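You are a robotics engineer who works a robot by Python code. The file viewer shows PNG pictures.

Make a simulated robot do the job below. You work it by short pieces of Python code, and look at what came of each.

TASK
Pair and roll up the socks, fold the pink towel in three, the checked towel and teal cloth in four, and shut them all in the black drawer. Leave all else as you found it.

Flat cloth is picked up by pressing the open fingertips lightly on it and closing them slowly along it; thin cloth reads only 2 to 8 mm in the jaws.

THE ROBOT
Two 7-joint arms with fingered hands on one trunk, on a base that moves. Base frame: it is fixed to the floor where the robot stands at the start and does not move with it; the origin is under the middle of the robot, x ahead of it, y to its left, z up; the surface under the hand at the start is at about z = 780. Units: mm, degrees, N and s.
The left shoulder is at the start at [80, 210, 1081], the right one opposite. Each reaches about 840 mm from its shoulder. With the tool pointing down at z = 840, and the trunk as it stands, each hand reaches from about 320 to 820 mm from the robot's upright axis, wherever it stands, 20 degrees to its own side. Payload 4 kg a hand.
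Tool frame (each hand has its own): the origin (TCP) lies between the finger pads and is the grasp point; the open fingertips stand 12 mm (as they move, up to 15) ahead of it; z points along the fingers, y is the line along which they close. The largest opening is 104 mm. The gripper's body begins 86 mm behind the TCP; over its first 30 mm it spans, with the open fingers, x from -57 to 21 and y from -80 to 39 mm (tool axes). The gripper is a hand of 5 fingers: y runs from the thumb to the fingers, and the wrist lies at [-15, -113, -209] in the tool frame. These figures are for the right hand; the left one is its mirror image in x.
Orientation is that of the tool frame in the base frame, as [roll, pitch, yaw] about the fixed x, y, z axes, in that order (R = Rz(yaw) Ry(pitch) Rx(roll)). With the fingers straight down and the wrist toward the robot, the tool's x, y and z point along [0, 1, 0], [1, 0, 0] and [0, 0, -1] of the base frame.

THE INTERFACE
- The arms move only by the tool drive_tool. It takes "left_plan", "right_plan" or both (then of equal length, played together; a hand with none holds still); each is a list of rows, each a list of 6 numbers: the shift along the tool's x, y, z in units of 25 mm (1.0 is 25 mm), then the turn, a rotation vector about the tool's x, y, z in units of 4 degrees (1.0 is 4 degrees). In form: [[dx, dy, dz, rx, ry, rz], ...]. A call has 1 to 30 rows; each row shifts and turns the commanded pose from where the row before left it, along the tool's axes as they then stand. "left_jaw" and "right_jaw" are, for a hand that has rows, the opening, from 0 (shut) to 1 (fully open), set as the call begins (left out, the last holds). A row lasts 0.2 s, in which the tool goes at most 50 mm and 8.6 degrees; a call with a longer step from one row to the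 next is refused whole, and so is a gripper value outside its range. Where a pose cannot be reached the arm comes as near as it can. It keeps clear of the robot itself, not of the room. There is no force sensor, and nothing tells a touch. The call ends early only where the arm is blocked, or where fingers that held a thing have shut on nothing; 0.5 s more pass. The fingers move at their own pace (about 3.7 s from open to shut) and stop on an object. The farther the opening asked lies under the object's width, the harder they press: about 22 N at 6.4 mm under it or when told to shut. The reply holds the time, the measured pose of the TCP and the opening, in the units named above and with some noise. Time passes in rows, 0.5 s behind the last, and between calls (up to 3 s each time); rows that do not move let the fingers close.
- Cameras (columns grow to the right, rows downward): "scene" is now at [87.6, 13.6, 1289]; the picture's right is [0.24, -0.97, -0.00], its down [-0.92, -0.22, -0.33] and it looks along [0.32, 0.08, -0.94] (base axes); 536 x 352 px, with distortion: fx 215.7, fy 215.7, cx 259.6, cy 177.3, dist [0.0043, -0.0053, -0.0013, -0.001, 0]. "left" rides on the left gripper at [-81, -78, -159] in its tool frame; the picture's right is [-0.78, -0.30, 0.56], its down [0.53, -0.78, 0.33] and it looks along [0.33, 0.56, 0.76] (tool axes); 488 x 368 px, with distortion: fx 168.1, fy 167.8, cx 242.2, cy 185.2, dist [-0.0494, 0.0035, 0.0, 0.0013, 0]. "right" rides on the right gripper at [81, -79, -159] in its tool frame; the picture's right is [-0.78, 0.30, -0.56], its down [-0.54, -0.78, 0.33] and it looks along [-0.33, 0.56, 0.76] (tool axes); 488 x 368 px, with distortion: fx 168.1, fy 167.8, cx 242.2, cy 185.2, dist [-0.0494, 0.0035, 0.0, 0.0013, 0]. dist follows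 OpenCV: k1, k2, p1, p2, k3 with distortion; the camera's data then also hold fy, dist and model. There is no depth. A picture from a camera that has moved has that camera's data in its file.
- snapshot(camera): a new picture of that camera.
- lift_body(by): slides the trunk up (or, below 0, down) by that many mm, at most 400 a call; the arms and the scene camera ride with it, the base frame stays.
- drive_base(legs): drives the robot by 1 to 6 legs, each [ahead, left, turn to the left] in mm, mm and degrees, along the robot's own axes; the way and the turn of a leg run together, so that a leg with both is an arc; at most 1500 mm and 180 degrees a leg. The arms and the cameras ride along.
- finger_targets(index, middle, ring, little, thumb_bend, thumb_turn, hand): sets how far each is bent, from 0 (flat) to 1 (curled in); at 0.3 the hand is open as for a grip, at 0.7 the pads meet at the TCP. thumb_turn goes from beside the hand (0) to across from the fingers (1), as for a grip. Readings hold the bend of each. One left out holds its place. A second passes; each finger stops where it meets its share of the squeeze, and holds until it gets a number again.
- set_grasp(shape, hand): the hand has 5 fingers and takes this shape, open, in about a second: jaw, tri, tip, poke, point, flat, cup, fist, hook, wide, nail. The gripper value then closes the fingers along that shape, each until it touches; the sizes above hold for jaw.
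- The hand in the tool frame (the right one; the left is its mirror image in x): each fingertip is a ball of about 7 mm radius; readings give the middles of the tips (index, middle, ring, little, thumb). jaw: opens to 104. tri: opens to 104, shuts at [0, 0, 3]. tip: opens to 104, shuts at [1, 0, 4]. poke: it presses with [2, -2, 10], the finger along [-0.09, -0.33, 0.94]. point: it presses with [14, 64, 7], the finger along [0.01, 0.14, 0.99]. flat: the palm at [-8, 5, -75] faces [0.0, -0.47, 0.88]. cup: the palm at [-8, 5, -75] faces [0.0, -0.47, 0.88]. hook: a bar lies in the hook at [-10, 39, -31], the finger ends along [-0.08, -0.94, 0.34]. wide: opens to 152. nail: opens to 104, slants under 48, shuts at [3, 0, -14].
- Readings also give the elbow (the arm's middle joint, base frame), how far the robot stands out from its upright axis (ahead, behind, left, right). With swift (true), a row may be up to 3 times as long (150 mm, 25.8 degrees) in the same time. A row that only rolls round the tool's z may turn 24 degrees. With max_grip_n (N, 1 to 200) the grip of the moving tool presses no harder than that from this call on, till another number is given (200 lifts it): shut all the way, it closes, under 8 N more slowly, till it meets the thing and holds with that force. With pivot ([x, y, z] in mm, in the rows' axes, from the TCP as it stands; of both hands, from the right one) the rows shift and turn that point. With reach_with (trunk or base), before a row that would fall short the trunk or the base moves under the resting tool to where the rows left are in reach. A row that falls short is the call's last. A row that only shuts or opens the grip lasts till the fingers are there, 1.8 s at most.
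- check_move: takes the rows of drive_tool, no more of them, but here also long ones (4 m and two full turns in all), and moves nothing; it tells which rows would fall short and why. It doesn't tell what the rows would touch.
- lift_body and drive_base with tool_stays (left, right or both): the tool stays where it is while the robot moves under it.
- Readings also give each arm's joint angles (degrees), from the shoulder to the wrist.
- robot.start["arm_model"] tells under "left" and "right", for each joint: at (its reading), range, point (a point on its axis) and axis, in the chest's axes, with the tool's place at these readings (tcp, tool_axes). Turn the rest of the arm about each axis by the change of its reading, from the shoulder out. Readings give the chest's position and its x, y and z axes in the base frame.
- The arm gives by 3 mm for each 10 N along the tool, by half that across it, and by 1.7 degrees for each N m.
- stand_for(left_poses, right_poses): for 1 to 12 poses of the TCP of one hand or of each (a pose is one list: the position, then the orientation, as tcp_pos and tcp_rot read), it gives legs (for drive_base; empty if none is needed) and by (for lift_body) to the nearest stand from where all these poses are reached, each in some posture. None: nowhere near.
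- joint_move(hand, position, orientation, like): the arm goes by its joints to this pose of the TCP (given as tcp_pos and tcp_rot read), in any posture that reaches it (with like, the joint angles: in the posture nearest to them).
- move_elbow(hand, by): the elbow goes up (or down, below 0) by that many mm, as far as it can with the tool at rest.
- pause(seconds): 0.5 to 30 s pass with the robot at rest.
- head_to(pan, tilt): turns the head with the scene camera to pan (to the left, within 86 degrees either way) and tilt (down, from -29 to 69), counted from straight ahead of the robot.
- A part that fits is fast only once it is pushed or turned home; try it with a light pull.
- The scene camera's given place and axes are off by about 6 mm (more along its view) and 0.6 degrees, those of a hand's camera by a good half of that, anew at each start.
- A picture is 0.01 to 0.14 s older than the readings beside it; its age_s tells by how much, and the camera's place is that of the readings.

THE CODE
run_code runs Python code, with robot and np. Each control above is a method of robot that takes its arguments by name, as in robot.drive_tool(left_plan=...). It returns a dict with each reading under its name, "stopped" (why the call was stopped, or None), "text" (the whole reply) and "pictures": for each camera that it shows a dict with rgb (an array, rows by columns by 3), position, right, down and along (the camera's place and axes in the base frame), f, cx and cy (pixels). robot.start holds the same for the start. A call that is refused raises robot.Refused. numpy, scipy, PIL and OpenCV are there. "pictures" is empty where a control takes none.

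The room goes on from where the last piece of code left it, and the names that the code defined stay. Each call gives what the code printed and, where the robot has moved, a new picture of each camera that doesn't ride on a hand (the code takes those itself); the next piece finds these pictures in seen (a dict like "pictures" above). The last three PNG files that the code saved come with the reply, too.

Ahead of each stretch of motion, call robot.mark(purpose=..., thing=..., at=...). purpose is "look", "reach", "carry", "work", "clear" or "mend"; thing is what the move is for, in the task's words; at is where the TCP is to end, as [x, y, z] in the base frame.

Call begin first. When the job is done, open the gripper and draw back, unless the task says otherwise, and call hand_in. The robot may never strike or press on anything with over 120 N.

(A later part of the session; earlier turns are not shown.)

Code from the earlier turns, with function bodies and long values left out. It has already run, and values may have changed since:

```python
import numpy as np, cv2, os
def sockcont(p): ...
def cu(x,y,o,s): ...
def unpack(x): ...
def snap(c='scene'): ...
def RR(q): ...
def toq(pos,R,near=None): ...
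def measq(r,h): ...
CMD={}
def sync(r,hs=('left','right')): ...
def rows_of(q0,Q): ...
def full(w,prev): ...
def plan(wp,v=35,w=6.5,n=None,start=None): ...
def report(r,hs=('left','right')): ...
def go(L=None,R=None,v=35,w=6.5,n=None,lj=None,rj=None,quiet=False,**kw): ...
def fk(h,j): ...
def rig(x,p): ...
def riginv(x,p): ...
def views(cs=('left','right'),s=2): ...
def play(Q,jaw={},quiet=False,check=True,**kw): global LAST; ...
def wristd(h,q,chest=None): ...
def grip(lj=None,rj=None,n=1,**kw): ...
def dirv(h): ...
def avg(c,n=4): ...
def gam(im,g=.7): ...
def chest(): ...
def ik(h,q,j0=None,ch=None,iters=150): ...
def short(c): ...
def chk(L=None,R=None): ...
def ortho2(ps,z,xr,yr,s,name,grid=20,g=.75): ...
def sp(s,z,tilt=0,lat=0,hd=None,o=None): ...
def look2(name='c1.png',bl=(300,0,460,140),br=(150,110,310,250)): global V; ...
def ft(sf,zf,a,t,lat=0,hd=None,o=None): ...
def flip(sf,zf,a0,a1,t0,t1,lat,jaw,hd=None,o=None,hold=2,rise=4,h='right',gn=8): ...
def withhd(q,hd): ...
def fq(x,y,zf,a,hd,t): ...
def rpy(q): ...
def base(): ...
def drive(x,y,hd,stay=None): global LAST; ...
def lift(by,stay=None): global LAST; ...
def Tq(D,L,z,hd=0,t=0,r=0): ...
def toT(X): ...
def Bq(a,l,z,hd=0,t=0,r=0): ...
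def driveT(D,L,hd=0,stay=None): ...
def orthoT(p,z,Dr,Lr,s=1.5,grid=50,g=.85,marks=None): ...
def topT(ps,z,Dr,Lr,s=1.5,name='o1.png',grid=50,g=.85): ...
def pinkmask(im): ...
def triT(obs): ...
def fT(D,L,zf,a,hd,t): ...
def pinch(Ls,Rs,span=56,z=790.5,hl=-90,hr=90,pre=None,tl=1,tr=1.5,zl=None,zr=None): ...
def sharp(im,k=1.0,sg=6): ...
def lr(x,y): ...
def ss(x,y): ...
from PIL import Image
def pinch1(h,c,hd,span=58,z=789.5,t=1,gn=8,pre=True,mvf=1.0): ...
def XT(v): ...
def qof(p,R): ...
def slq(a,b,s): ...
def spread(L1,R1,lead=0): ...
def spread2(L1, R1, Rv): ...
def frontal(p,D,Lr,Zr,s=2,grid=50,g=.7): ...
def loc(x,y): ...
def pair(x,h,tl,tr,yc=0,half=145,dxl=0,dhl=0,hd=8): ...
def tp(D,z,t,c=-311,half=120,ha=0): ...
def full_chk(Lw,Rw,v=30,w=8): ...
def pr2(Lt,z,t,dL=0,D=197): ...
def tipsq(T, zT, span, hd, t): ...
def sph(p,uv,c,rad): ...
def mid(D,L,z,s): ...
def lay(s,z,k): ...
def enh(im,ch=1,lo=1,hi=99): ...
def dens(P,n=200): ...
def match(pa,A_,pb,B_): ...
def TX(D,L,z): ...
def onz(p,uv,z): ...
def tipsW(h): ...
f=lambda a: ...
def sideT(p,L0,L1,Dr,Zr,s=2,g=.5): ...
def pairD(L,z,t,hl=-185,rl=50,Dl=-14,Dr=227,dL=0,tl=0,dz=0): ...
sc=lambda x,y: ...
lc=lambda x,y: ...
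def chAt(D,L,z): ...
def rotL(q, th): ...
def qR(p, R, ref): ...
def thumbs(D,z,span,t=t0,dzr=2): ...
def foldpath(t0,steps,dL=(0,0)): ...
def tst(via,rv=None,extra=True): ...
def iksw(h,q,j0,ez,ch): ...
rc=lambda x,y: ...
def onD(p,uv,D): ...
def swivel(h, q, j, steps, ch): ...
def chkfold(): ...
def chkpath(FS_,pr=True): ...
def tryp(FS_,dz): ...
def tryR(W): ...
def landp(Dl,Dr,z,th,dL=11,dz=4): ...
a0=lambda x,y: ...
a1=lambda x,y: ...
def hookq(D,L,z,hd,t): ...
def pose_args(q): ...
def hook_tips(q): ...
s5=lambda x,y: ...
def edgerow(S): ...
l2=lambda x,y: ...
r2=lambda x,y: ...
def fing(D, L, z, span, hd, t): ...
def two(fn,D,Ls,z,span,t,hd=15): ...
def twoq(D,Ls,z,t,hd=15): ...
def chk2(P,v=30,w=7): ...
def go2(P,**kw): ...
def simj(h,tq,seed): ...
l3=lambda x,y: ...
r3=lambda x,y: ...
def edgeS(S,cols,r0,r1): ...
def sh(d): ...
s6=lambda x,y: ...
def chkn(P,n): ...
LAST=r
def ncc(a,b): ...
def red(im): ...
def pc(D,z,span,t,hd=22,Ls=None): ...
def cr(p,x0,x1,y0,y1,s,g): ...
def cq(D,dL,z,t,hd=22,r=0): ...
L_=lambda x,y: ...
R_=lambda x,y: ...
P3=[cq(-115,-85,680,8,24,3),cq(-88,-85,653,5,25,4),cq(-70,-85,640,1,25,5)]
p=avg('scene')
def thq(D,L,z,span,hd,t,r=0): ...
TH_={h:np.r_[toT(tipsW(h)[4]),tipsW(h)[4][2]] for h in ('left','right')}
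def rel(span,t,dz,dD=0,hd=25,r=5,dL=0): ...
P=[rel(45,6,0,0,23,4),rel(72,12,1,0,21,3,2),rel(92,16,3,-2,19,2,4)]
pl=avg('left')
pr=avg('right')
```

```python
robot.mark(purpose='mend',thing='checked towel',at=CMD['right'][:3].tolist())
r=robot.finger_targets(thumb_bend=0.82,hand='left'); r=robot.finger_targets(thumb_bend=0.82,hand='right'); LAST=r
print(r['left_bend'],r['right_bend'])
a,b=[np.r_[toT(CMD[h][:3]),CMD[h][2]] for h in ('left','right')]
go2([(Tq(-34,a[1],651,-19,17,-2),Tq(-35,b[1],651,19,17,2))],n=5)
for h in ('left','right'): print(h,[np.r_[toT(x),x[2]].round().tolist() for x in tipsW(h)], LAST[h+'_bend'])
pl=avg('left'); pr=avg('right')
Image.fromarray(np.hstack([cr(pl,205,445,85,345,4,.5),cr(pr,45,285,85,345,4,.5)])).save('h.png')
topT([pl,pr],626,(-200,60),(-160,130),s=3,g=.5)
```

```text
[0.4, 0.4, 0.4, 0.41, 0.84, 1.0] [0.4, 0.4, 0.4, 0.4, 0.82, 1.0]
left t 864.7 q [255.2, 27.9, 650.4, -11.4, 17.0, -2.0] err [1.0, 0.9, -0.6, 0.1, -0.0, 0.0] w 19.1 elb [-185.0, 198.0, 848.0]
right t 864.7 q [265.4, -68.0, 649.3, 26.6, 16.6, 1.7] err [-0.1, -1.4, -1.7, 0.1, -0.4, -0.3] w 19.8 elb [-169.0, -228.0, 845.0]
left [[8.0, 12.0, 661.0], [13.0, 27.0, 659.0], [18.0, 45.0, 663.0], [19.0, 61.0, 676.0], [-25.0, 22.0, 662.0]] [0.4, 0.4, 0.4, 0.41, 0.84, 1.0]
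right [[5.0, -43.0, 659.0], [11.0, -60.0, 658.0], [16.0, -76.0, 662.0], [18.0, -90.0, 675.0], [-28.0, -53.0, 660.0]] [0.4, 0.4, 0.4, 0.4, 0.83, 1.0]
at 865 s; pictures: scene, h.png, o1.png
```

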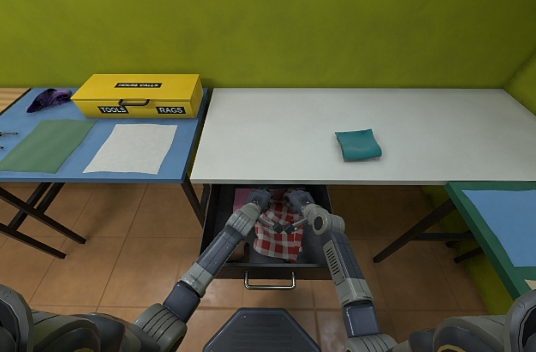

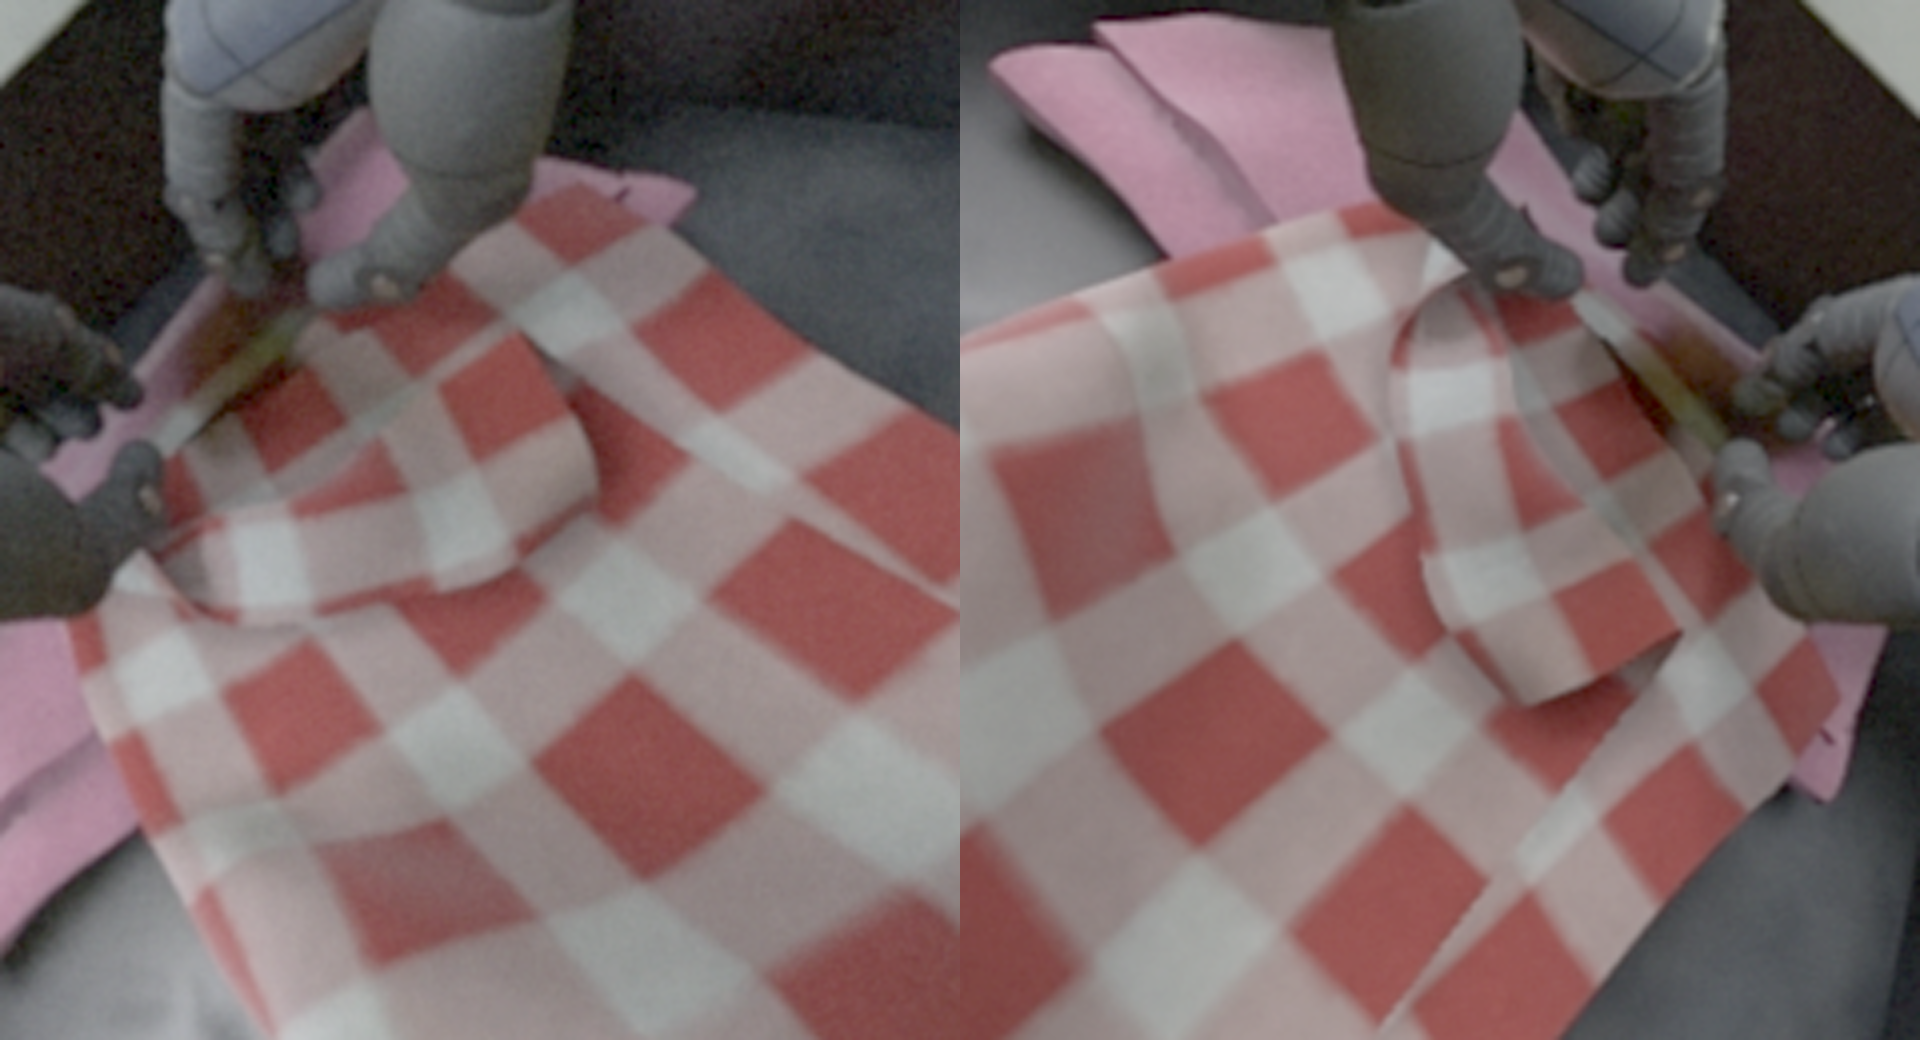

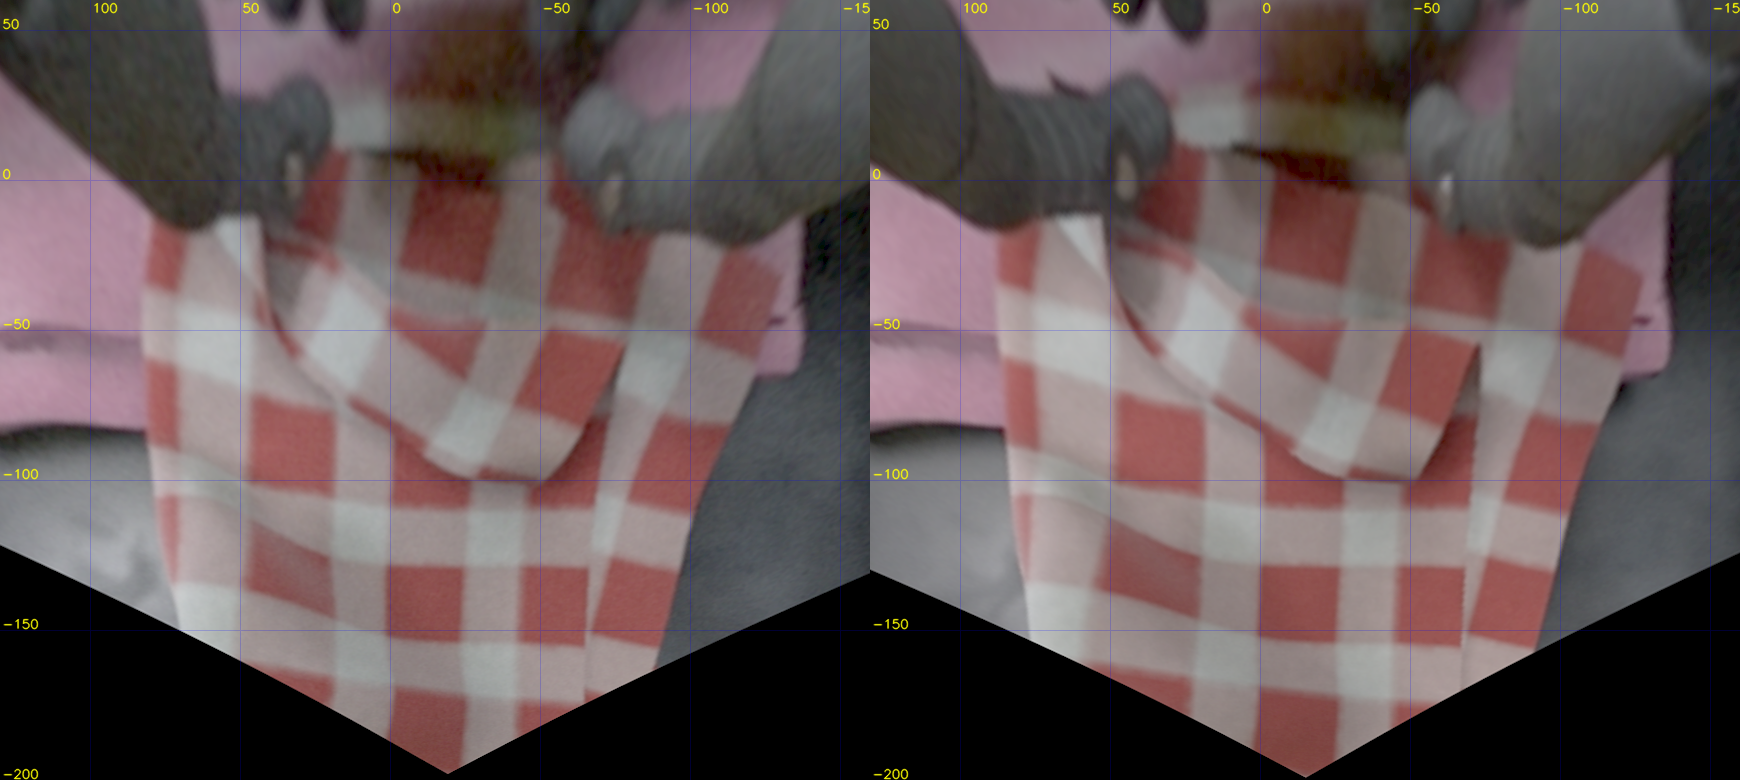

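```python
L_=lambda x,y:(205+x/4,85+y/4); R_=lambda x,y:(45+(x-960)/4,85+y/4)
for n,a,b in [('flap corner',(597,492),(1531,706)),('flap red end',(516,548),(1458,630)),('flap white/red',(432,588),(1425,556)),('flap edge2',(308,612),(1402,440)),('flap edge3',(243,612),(1397,372)),('flap red sq corner',(570,410),(1590,680)),('fold right end',(518,328),(1680,632)),('L2 corner',(583,181),(1840,700)),('L1 red sq',(765,795),(1200,845)),('L1 red sq b',(632,678),(1240,640)),('L2 sq',(715,410),(1600,822))]:
    print(n,triT([(pl,L_(*a)),(pr,R_(*b))]))
```

```text
flap corner (array([-93. , -55.3, 611.7]), array([1.3, 1.2]))
flap red end (array([-98.1, -29.5, 627.6]), array([0.1, 0.1]))
flap white/red (array([-87.6, -10.9, 620.7]), array([0.1, 0.1]))
flap edge2 (array([-72.6,  15.1, 625.8]), array([0., 0.]))
flap edge3 (array([-69.7,  25.9, 640.5]), array([0.1, 0.1]))
flap red sq corner (array([-91.9, -58.2, 640.7]), array([0.7, 0.6]))
fold right end (array([-71.4, -67.6, 647.3]), array([0.1, 0.1]))
L2 corner (array([ -43.3, -121.2,  637. ]), array([0.5, 0.4]))
L1 red sq (array([-152.3,  -24.3,  611.8]), array([1. , 0.9]))
L1 red sq b (array([-146.6,  -14.3,  688.8]), array([1.8, 1.8]))
L2 sq (array([-101.4,  -85.4,  613.8]), array([0.6, 0.6]))
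at 865 s; pictures: none, as the robot has not moved
```

```python
PL=[Tq(-52,45,688,-19,15,-2),Tq(-85,100,760,-17,18,0),Tq(-95,165,850,-14,24,0)]
PR=[Tq(-52,-63,688,18,14,2),Tq(-105,-60,700,10,7,0),Tq(-152,-55,672,0,3,0)]
print(chk2(list(zip(PL,PR)),18,6))
robot.mark(purpose='mend',thing='checked towel',at=thq(-216,-54,626,118,0,3)[:3].tolist())
go(L=PL,R=PR,v=[10,20,22],w=6,lj=1.0,rj=1.0)
for h in ('left','right'): print(h,[np.r_[toT(x),x[2]].round().tolist() for x in tipsW(h)], LAST[h+'_joint angles'])
pl=avg('left'); pr=avg('right'); p=avg('scene')
topT([p,pl,pr],624,(-280,70),(-160,110),s=2.3,g=.55)
V=views()
```

```text
14 ['every row is in reach']
True
left t 868.1 q [176.4, 152.3, 849.8, -6.4, 23.9, -0.3] err [0.1, 1.1, -0.2, 0.1, -0.1, -0.3] w 102.6 elb [-273.0, 182.0, 848.0]
right t 868.1 q [148.7, -74.7, 671.2, 7.4, 2.9, -0.0] err [0.2, -0.3, -0.8, -0.1, -0.1, -0.0] w 101.6 elb [-236.0, -251.0, 853.0]
left [[-44.0, 148.0, 870.0], [-38.0, 163.0, 871.0], [-35.0, 180.0, 872.0], [-41.0, 198.0, 890.0], [-147.0, 179.0, 824.0]] [5.9, -5.4, -12.6, 120.7, 7.1, -55.0, -8.5]
right [[-94.0, -49.0, 670.0], [-93.0, -66.0, 670.0], [-93.0, -83.0, 674.0], [-96.0, -98.0, 693.0], [-211.0, -55.0, 666.0]] [-8.5, -9.5, -13.3, 99.7, -19.2, -53.8, 27.2]
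at 868 s; pictures: scene, o1.png, hands.png
```

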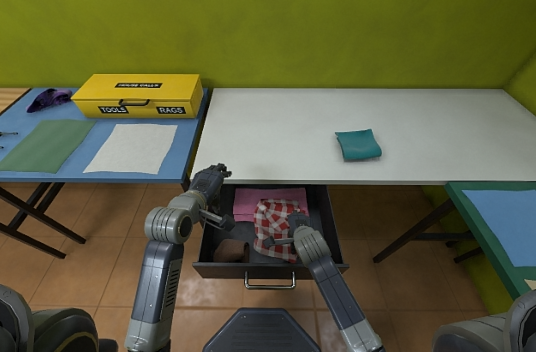

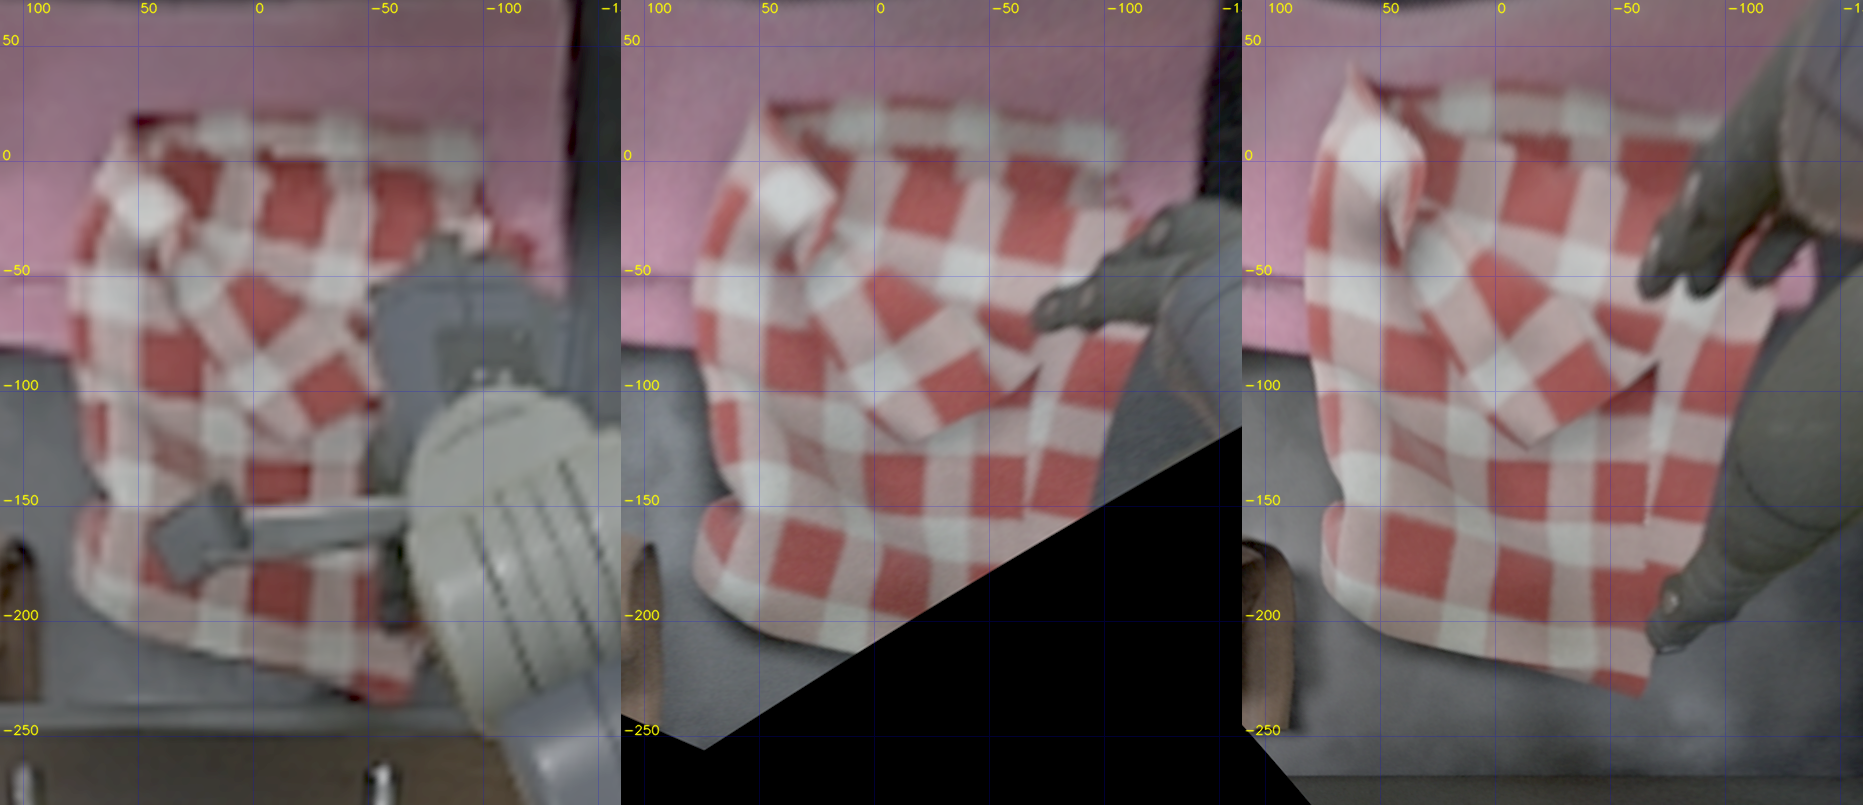

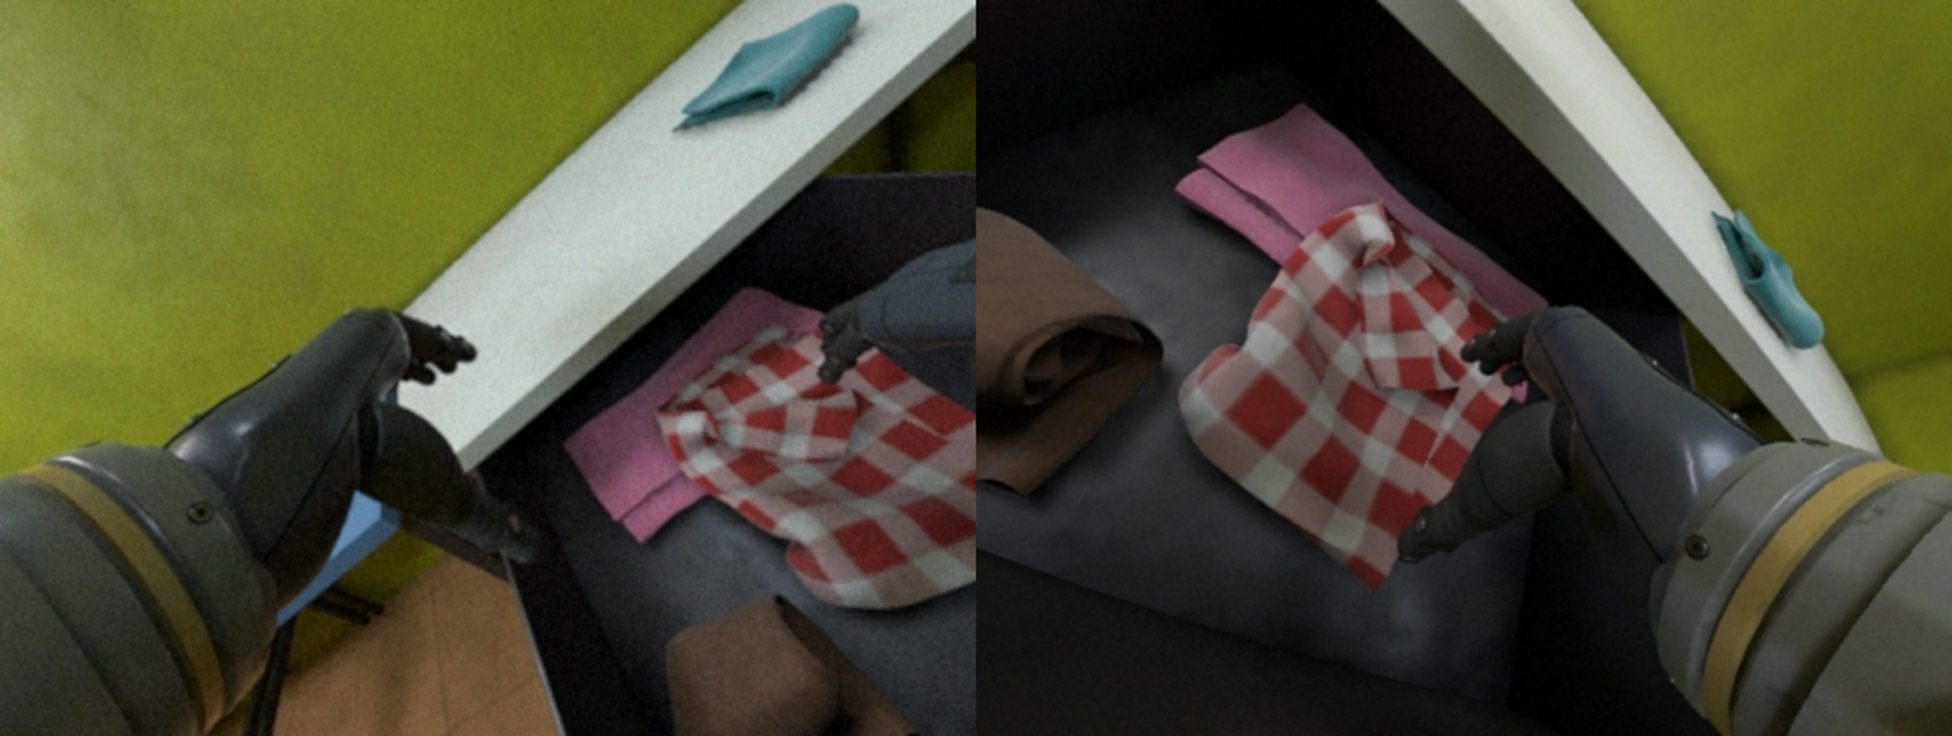

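```python
def tipq(h,i,D,L,z,hd,t,r=0,tip=None):
    q=Tq(D,L,z,hd,t,r); q[:3]=q[:3]-RR(q)@np.array(LAST[h+'_fingertips'][i] if tip is None else tip); return q
r=robot.finger_targets(index=0.14,middle=0.14,ring=0.14,little=0.14,hand='right'); LAST=r; print(r['right_fingertips'])
th=list(r['right_fingertips'][4])
go(R=[tipq('right',4,-220,-52,640,-4,2.5,tip=th),tipq('right',4,-220,-52,623.8,-4,2.5,tip=th)],v=[12,6])
print([np.r_[toT(x),x[2]].round(1).tolist() for x in tipsW('right')])
go(R=[tipq('right',4,-210,-66,623.8,-4,2.5,tip=th)],v=4)
print([np.r_[toT(x),x[2]].round(1).tolist() for x in tipsW('right')])
pl=avg('left'); pr=avg('right'); p=avg('scene')
topT([p,pl,pr],624,(-280,70),(-160,110),s=2.3,g=.55)
```

```text
[[9.0, 79.1, -8.9], [-11.5, 85.9, -4.3], [-28.9, 82.2, -10.6], [-49.1, 68.4, -26.0], [-0.2, -58.9, 2.2]]
right t 870.7 q [139.0, -77.1, 627.7, 3.5, 2.2, -0.1] err [-0.3, -0.6, -0.9, 0.0, -0.3, -0.1] w 125.7 elb [-240.0, -252.0, 854.0]
[[-81.1, -53.2, 640.3], [-77.1, -73.9, 635.3], [-82.2, -91.0, 641.5], [-98.0, -110.1, 656.4], [-220.4, -52.6, 623.2]]
right t 872.1 q [150.9, -90.2, 627.8, 3.5, 2.2, -0.1] err [-0.1, -1.1, -0.8, 0.0, -0.3, -0.1] w 125.7 elb [-238.0, -249.0, 853.0]
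[[-71.0, -67.7, 640.4], [-67.0, -88.4, 635.4], [-72.1, -105.5, 641.6], [-87.9, -124.6, 656.5], [-210.3, -67.1, 623.3]]
at 872 s; pictures: scene, o1.png
```

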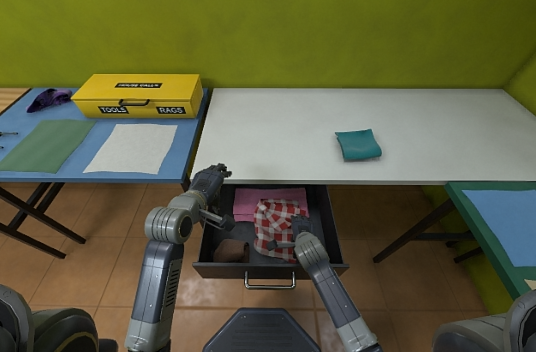

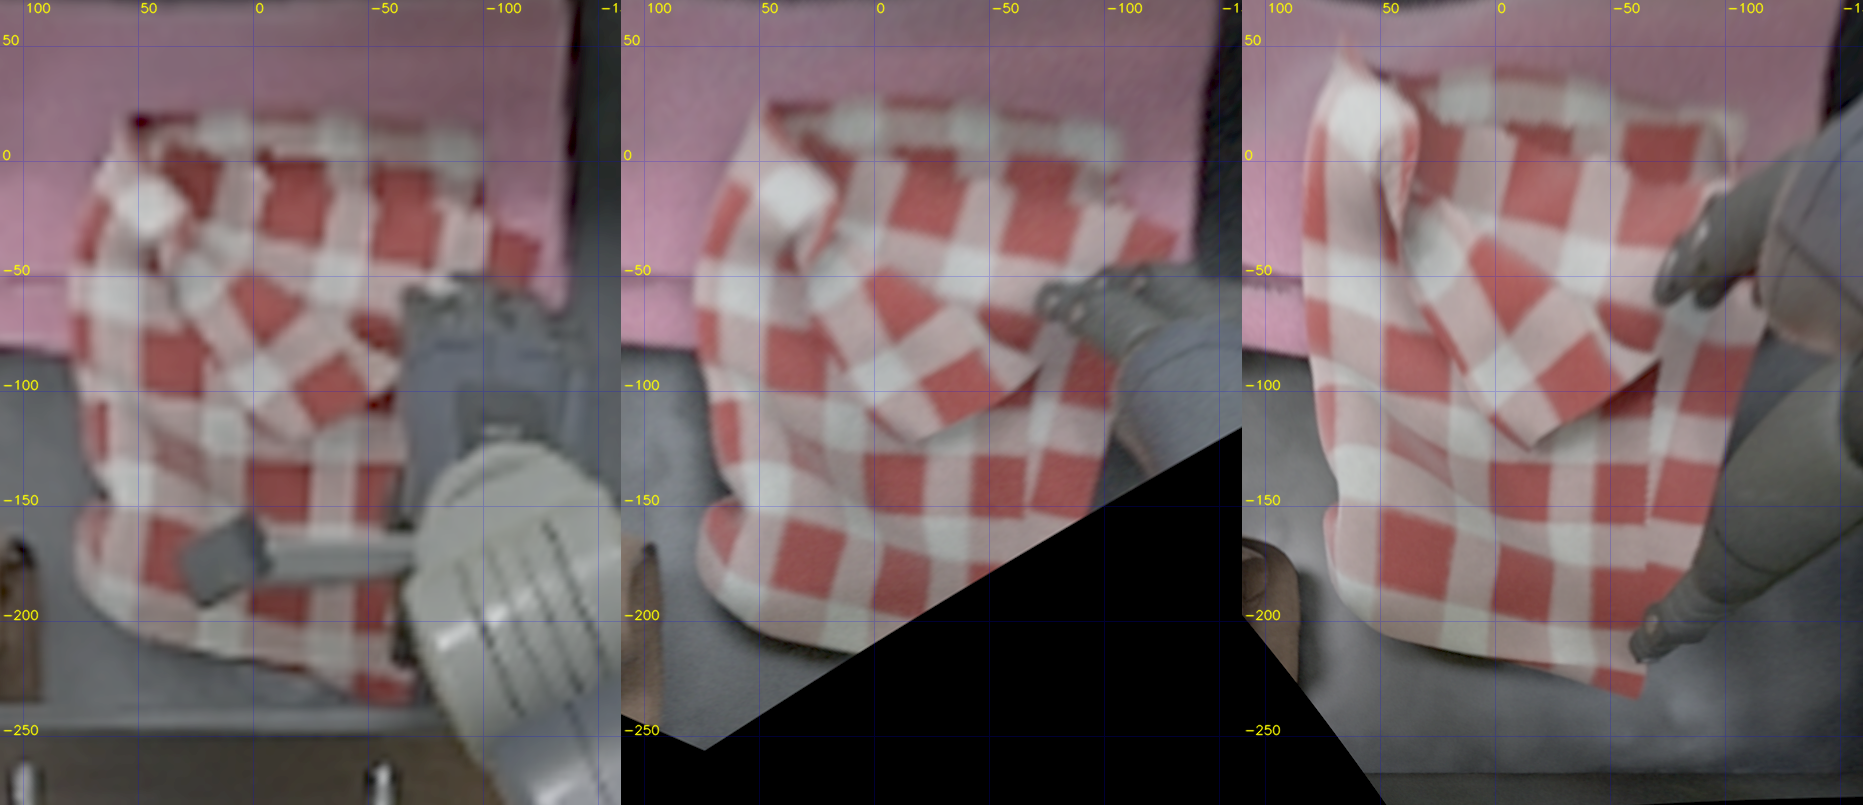

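```python
go(R=[tipq('right',4,-216,-57,627,-4,2.5,tip=th),tipq('right',4,-220,-50,620.5,-4,2.5,tip=th)],v=5)
print([np.r_[toT(x),x[2]].round(1).tolist() for x in tipsW('right')])
pr=avg('right'); Image.fromarray(cr(pr,130,270,220,320,8,.5)).save('c.png')
```

```text
right t 873.5 q [138.5, -75.4, 624.6, 3.5, 2.2, -0.1] err [-0.5, -0.9, -0.7, 0.0, -0.3, -0.1] w 125.4 elb [-240.0, -252.0, 854.0]
[[-81.3, -51.4, 637.2], [-77.4, -72.2, 632.2], [-82.5, -89.2, 638.4], [-98.3, -108.3, 653.3], [-220.7, -50.8, 620.1]]
at 874 s; pictures: scene, c.png
```

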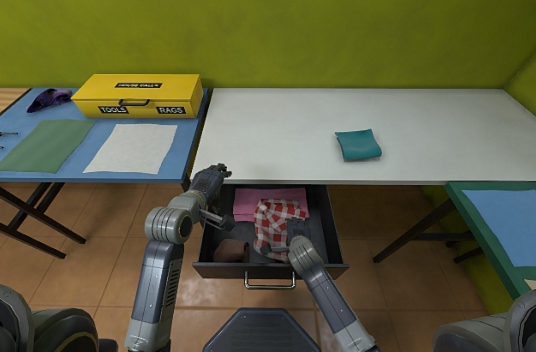

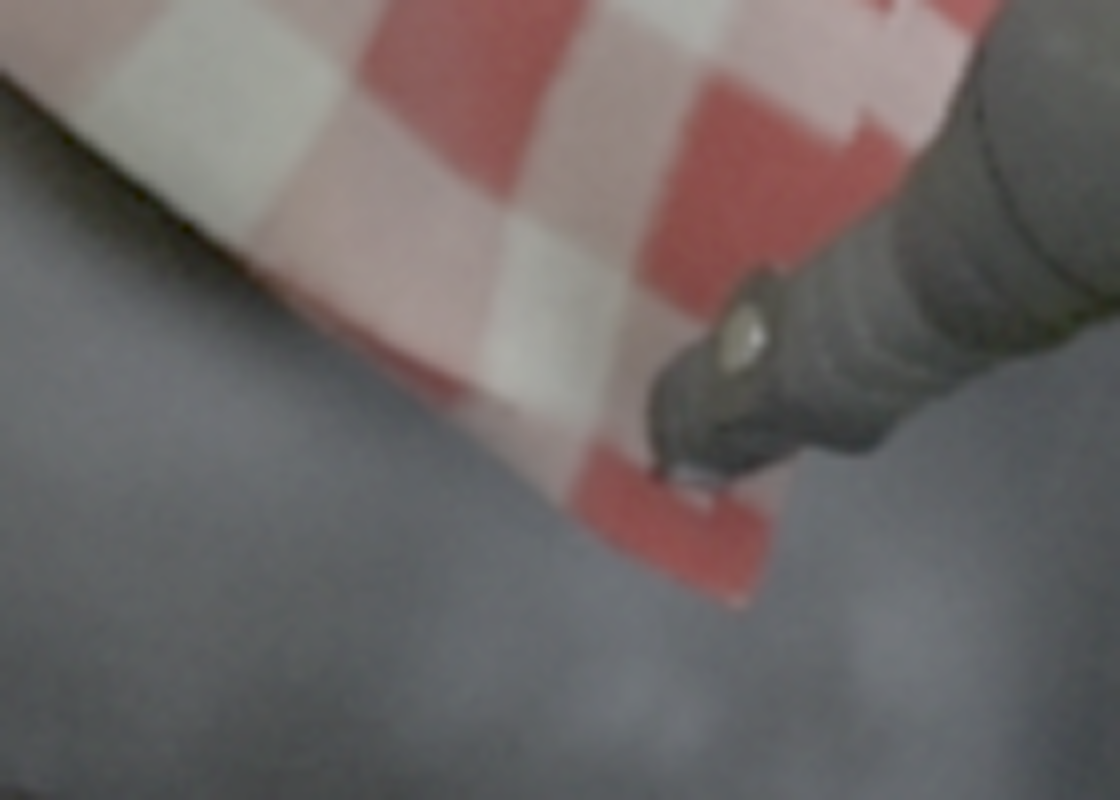

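```python
go(R=[tipq('right',4,-220,-50,618.3,-4,2.5,tip=th)],n=1)
print([np.r_[toT(x),x[2]].round(1).tolist() for x in tipsW('right')],LAST['right_bend'])
```

```text
right t 874.1 q [139.3, -75.1, 623.2, 3.5, 2.2, -0.1] err [0.3, -0.6, 0.1, 0.0, -0.3, -0.1] w 126.1 elb [-239.0, -252.0, 853.0]
[[-80.5, -51.2, 635.8], [-76.5, -72.0, 630.8], [-81.7, -89.0, 637.0], [-97.4, -108.2, 651.9], [-220.8, -49.7, 619.5]] [0.15, 0.14, 0.14, 0.15, 0.34, 0.99]
at 874 s; pictures: scene
```

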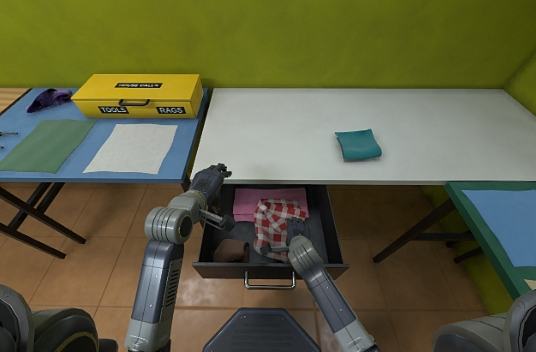

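```python
r=robot.finger_targets(index=0.02,middle=0.02,ring=0.02,little=0.02,hand='right'); LAST=r; report(r,['right'])
print([np.r_[toT(x),x[2]].round(1).tolist() for x in tipsW('right')])
```

```text
right t 875.3 q [139.4, -75.2, 623.0, 3.5, 2.0, -0.1] err [0.4, -0.7, -0.1, 0.0, -0.5, -0.1] w 140.6 elb [-238.0, -252.0, 853.0]
[[-67.1, -50.7, 648.6], [-59.4, -73.2, 644.0], [-66.4, -93.4, 649.4], [-90.6, -112.6, 661.8], [-220.7, -49.8, 619.5]]
at 875 s; pictures: scene
```

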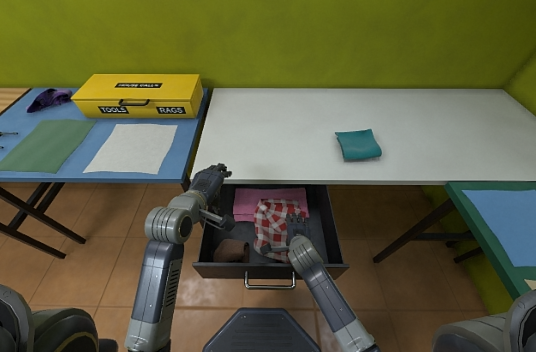

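```python
go(R=[tipq('right',4,-209,-65,618.0,-4,2.5,tip=th)],v=4)
print([np.r_[toT(x),x[2]].round(1).tolist() for x in tipsW('right')])
pl=avg('left'); pr=avg('right'); p=avg('scene')
topT([p,pl,pr],622,(-280,70),(-160,110),s=2.3,g=.55)
```

```text
right t 876.6 q [151.5, -88.8, 622.7, 3.5, 2.0, -0.1] err [-0.4, -0.9, -0.1, 0.0, -0.5, -0.1] w 141.6 elb [-235.0, -249.0, 852.0]
[[-56.9, -65.8, 648.3], [-49.2, -88.3, 643.7], [-56.2, -109.2, 650.4], [-80.6, -125.8, 661.0], [-210.9, -64.7, 620.0]]
at 877 s; pictures: scene, o1.png
```

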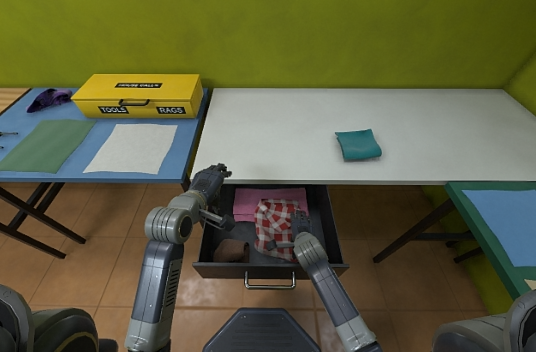

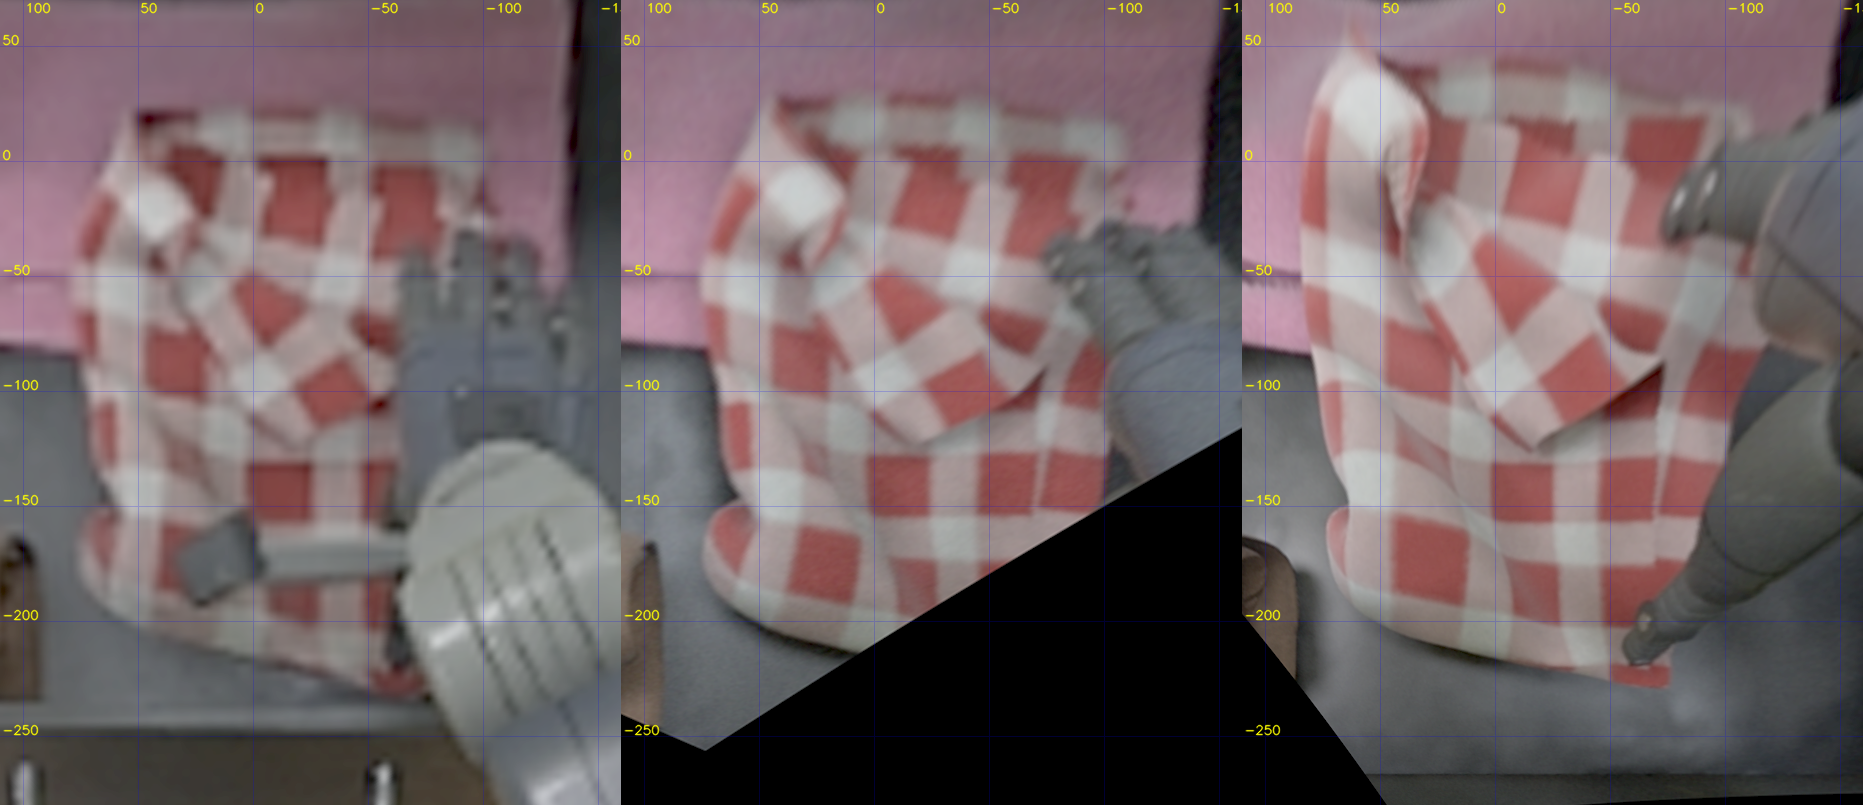

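```python
go(R=[tipq('right',4,-190,-75,617.8,-4,2.5,tip=th)],v=4)
print([np.r_[toT(x),x[2]].round(1).tolist() for x in tipsW('right')])
pl=avg('left'); pr=avg('right'); p=avg('scene')
topT([p,pl,pr],622,(-280,70),(-160,110),s=2.3,g=.55)
Image.fromarray(cr(pr,90,300,85,310,4.5,.5)).save('c.png')
```

```text
right t 878.2 q [171.8, -96.0, 622.2, 3.5, 1.9, -0.1] err [-0.2, -0.6, -0.4, 0.0, -0.6, -0.1] w 142.6 elb [-221.0, -244.0, 849.0]
[[-37.7, -75.6, 647.6], [-30.0, -98.1, 643.0], [-35.9, -119.6, 649.3], [-61.4, -135.6, 660.4], [-193.5, -75.1, 618.8]]
at 878 s; pictures: scene, o1.png, c.png
```

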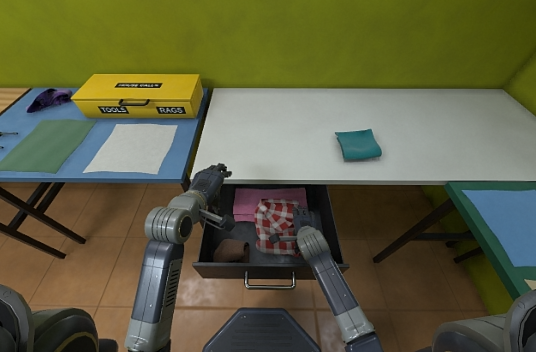

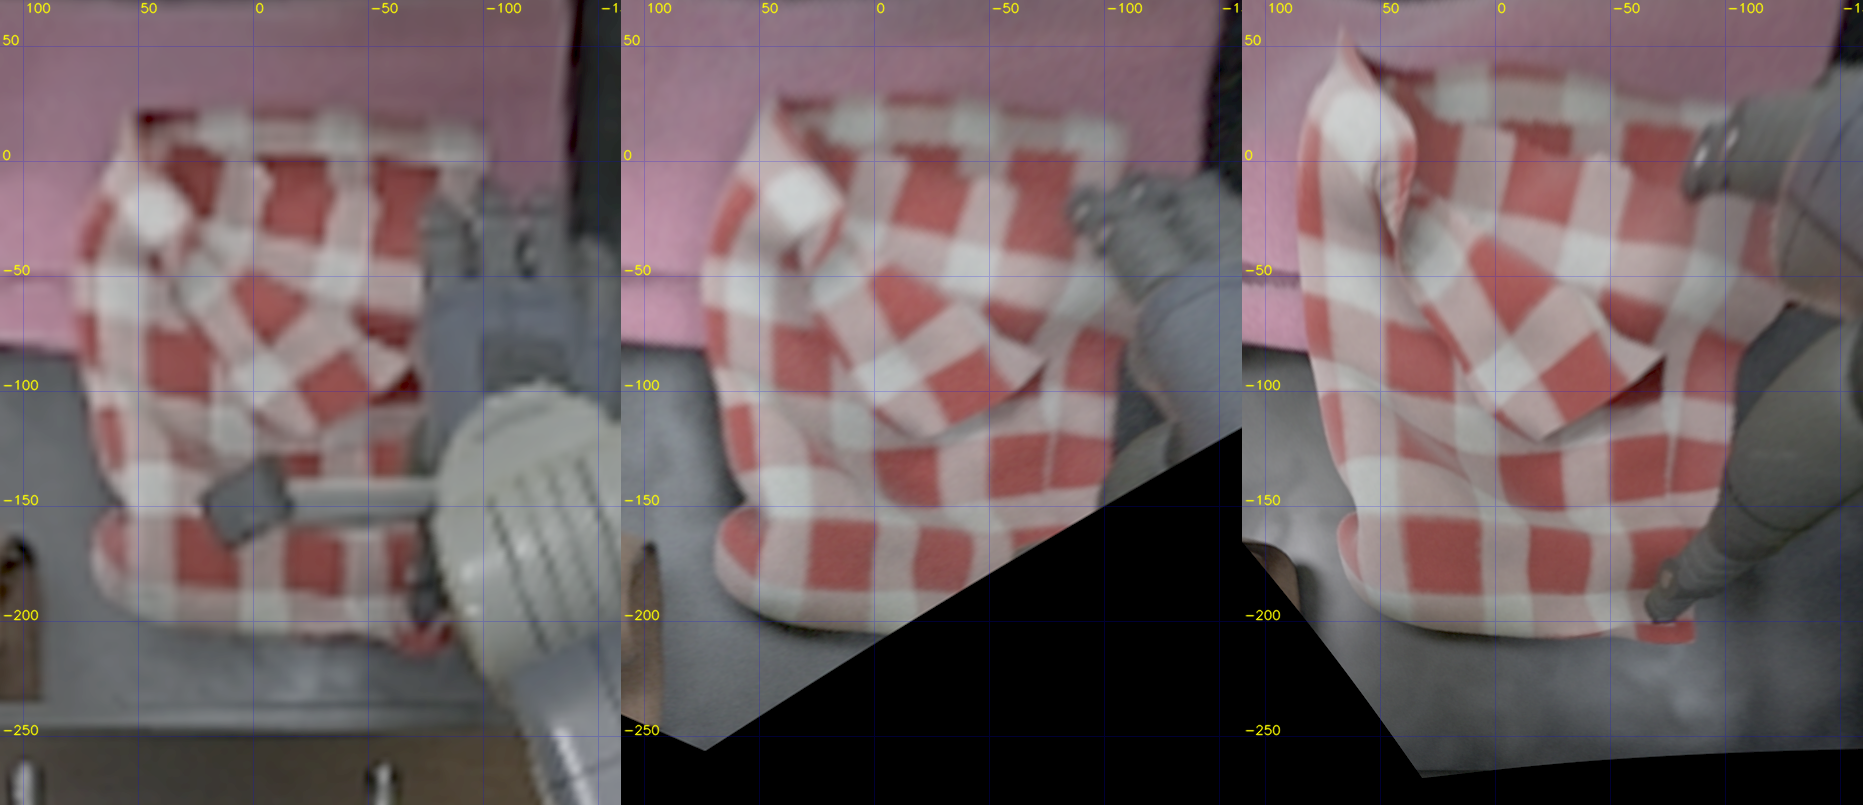

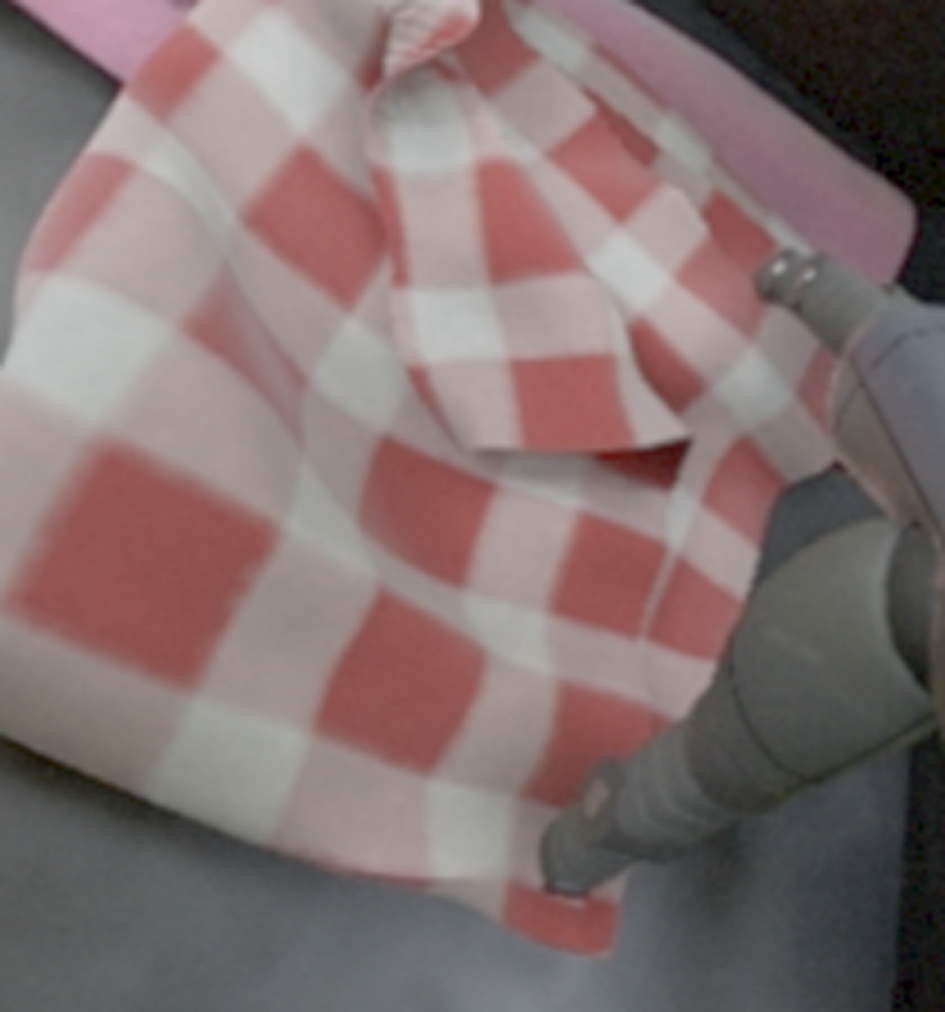

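```python
a=toT(CMD['right'][:3]); print(a)
robot.mark(purpose='mend',thing='checked towel',at=Tq(-132,-25,630,-4,5)[:3].tolist())
go(R=[Tq(a[0],a[1],640,-4,3),Tq(-136,-50,660,-6,4)],v=[9,14],quiet=True)
r=robot.finger_targets(thumb_bend=0.68,hand='right'); LAST=r
go(R=[Tq(-138,-22,650,-10,5)],v=10)
print(LAST['right_fingertips'],LAST['right_bend'])
print([np.r_[toT(x),x[2]].round(1).tolist() for x in tipsW('right')])
pl=avg('left'); pr=avg('right'); p=avg('scene')
topT([p,pl,pr],622,(-250,70),(-160,110),s=2.3,g=.55)
Image.fromarray(cr(pr,110,300,105,310,5,.5)).save('c.png')
```

```text
[-131.38117823  -78.89853895]
right t 882.0 q [158.5, -40.5, 649.2, -2.6, 5.1, -0.2] err [0.4, -0.7, -0.8, -0.1, 0.1, -0.2] w 107.6 elb [-202.0, -246.0, 847.0]
[[10.4, 94.3, -22.3], [-11.5, 103.4, -17.4], [-32.8, 98.6, -25.6], [-51.1, 75.3, -35.6], [5.2, -25.2, 6.5]] [0.02, 0.02, 0.0, 0.03, 0.32, 1.0]
[[-45.3, -28.5, 679.8], [-39.8, -51.7, 675.8], [-48.9, -71.7, 683.6], [-75.9, -85.5, 691.5], [-160.9, -13.3, 640.5]]
at 882 s; pictures: scene, o1.png, c.png
```

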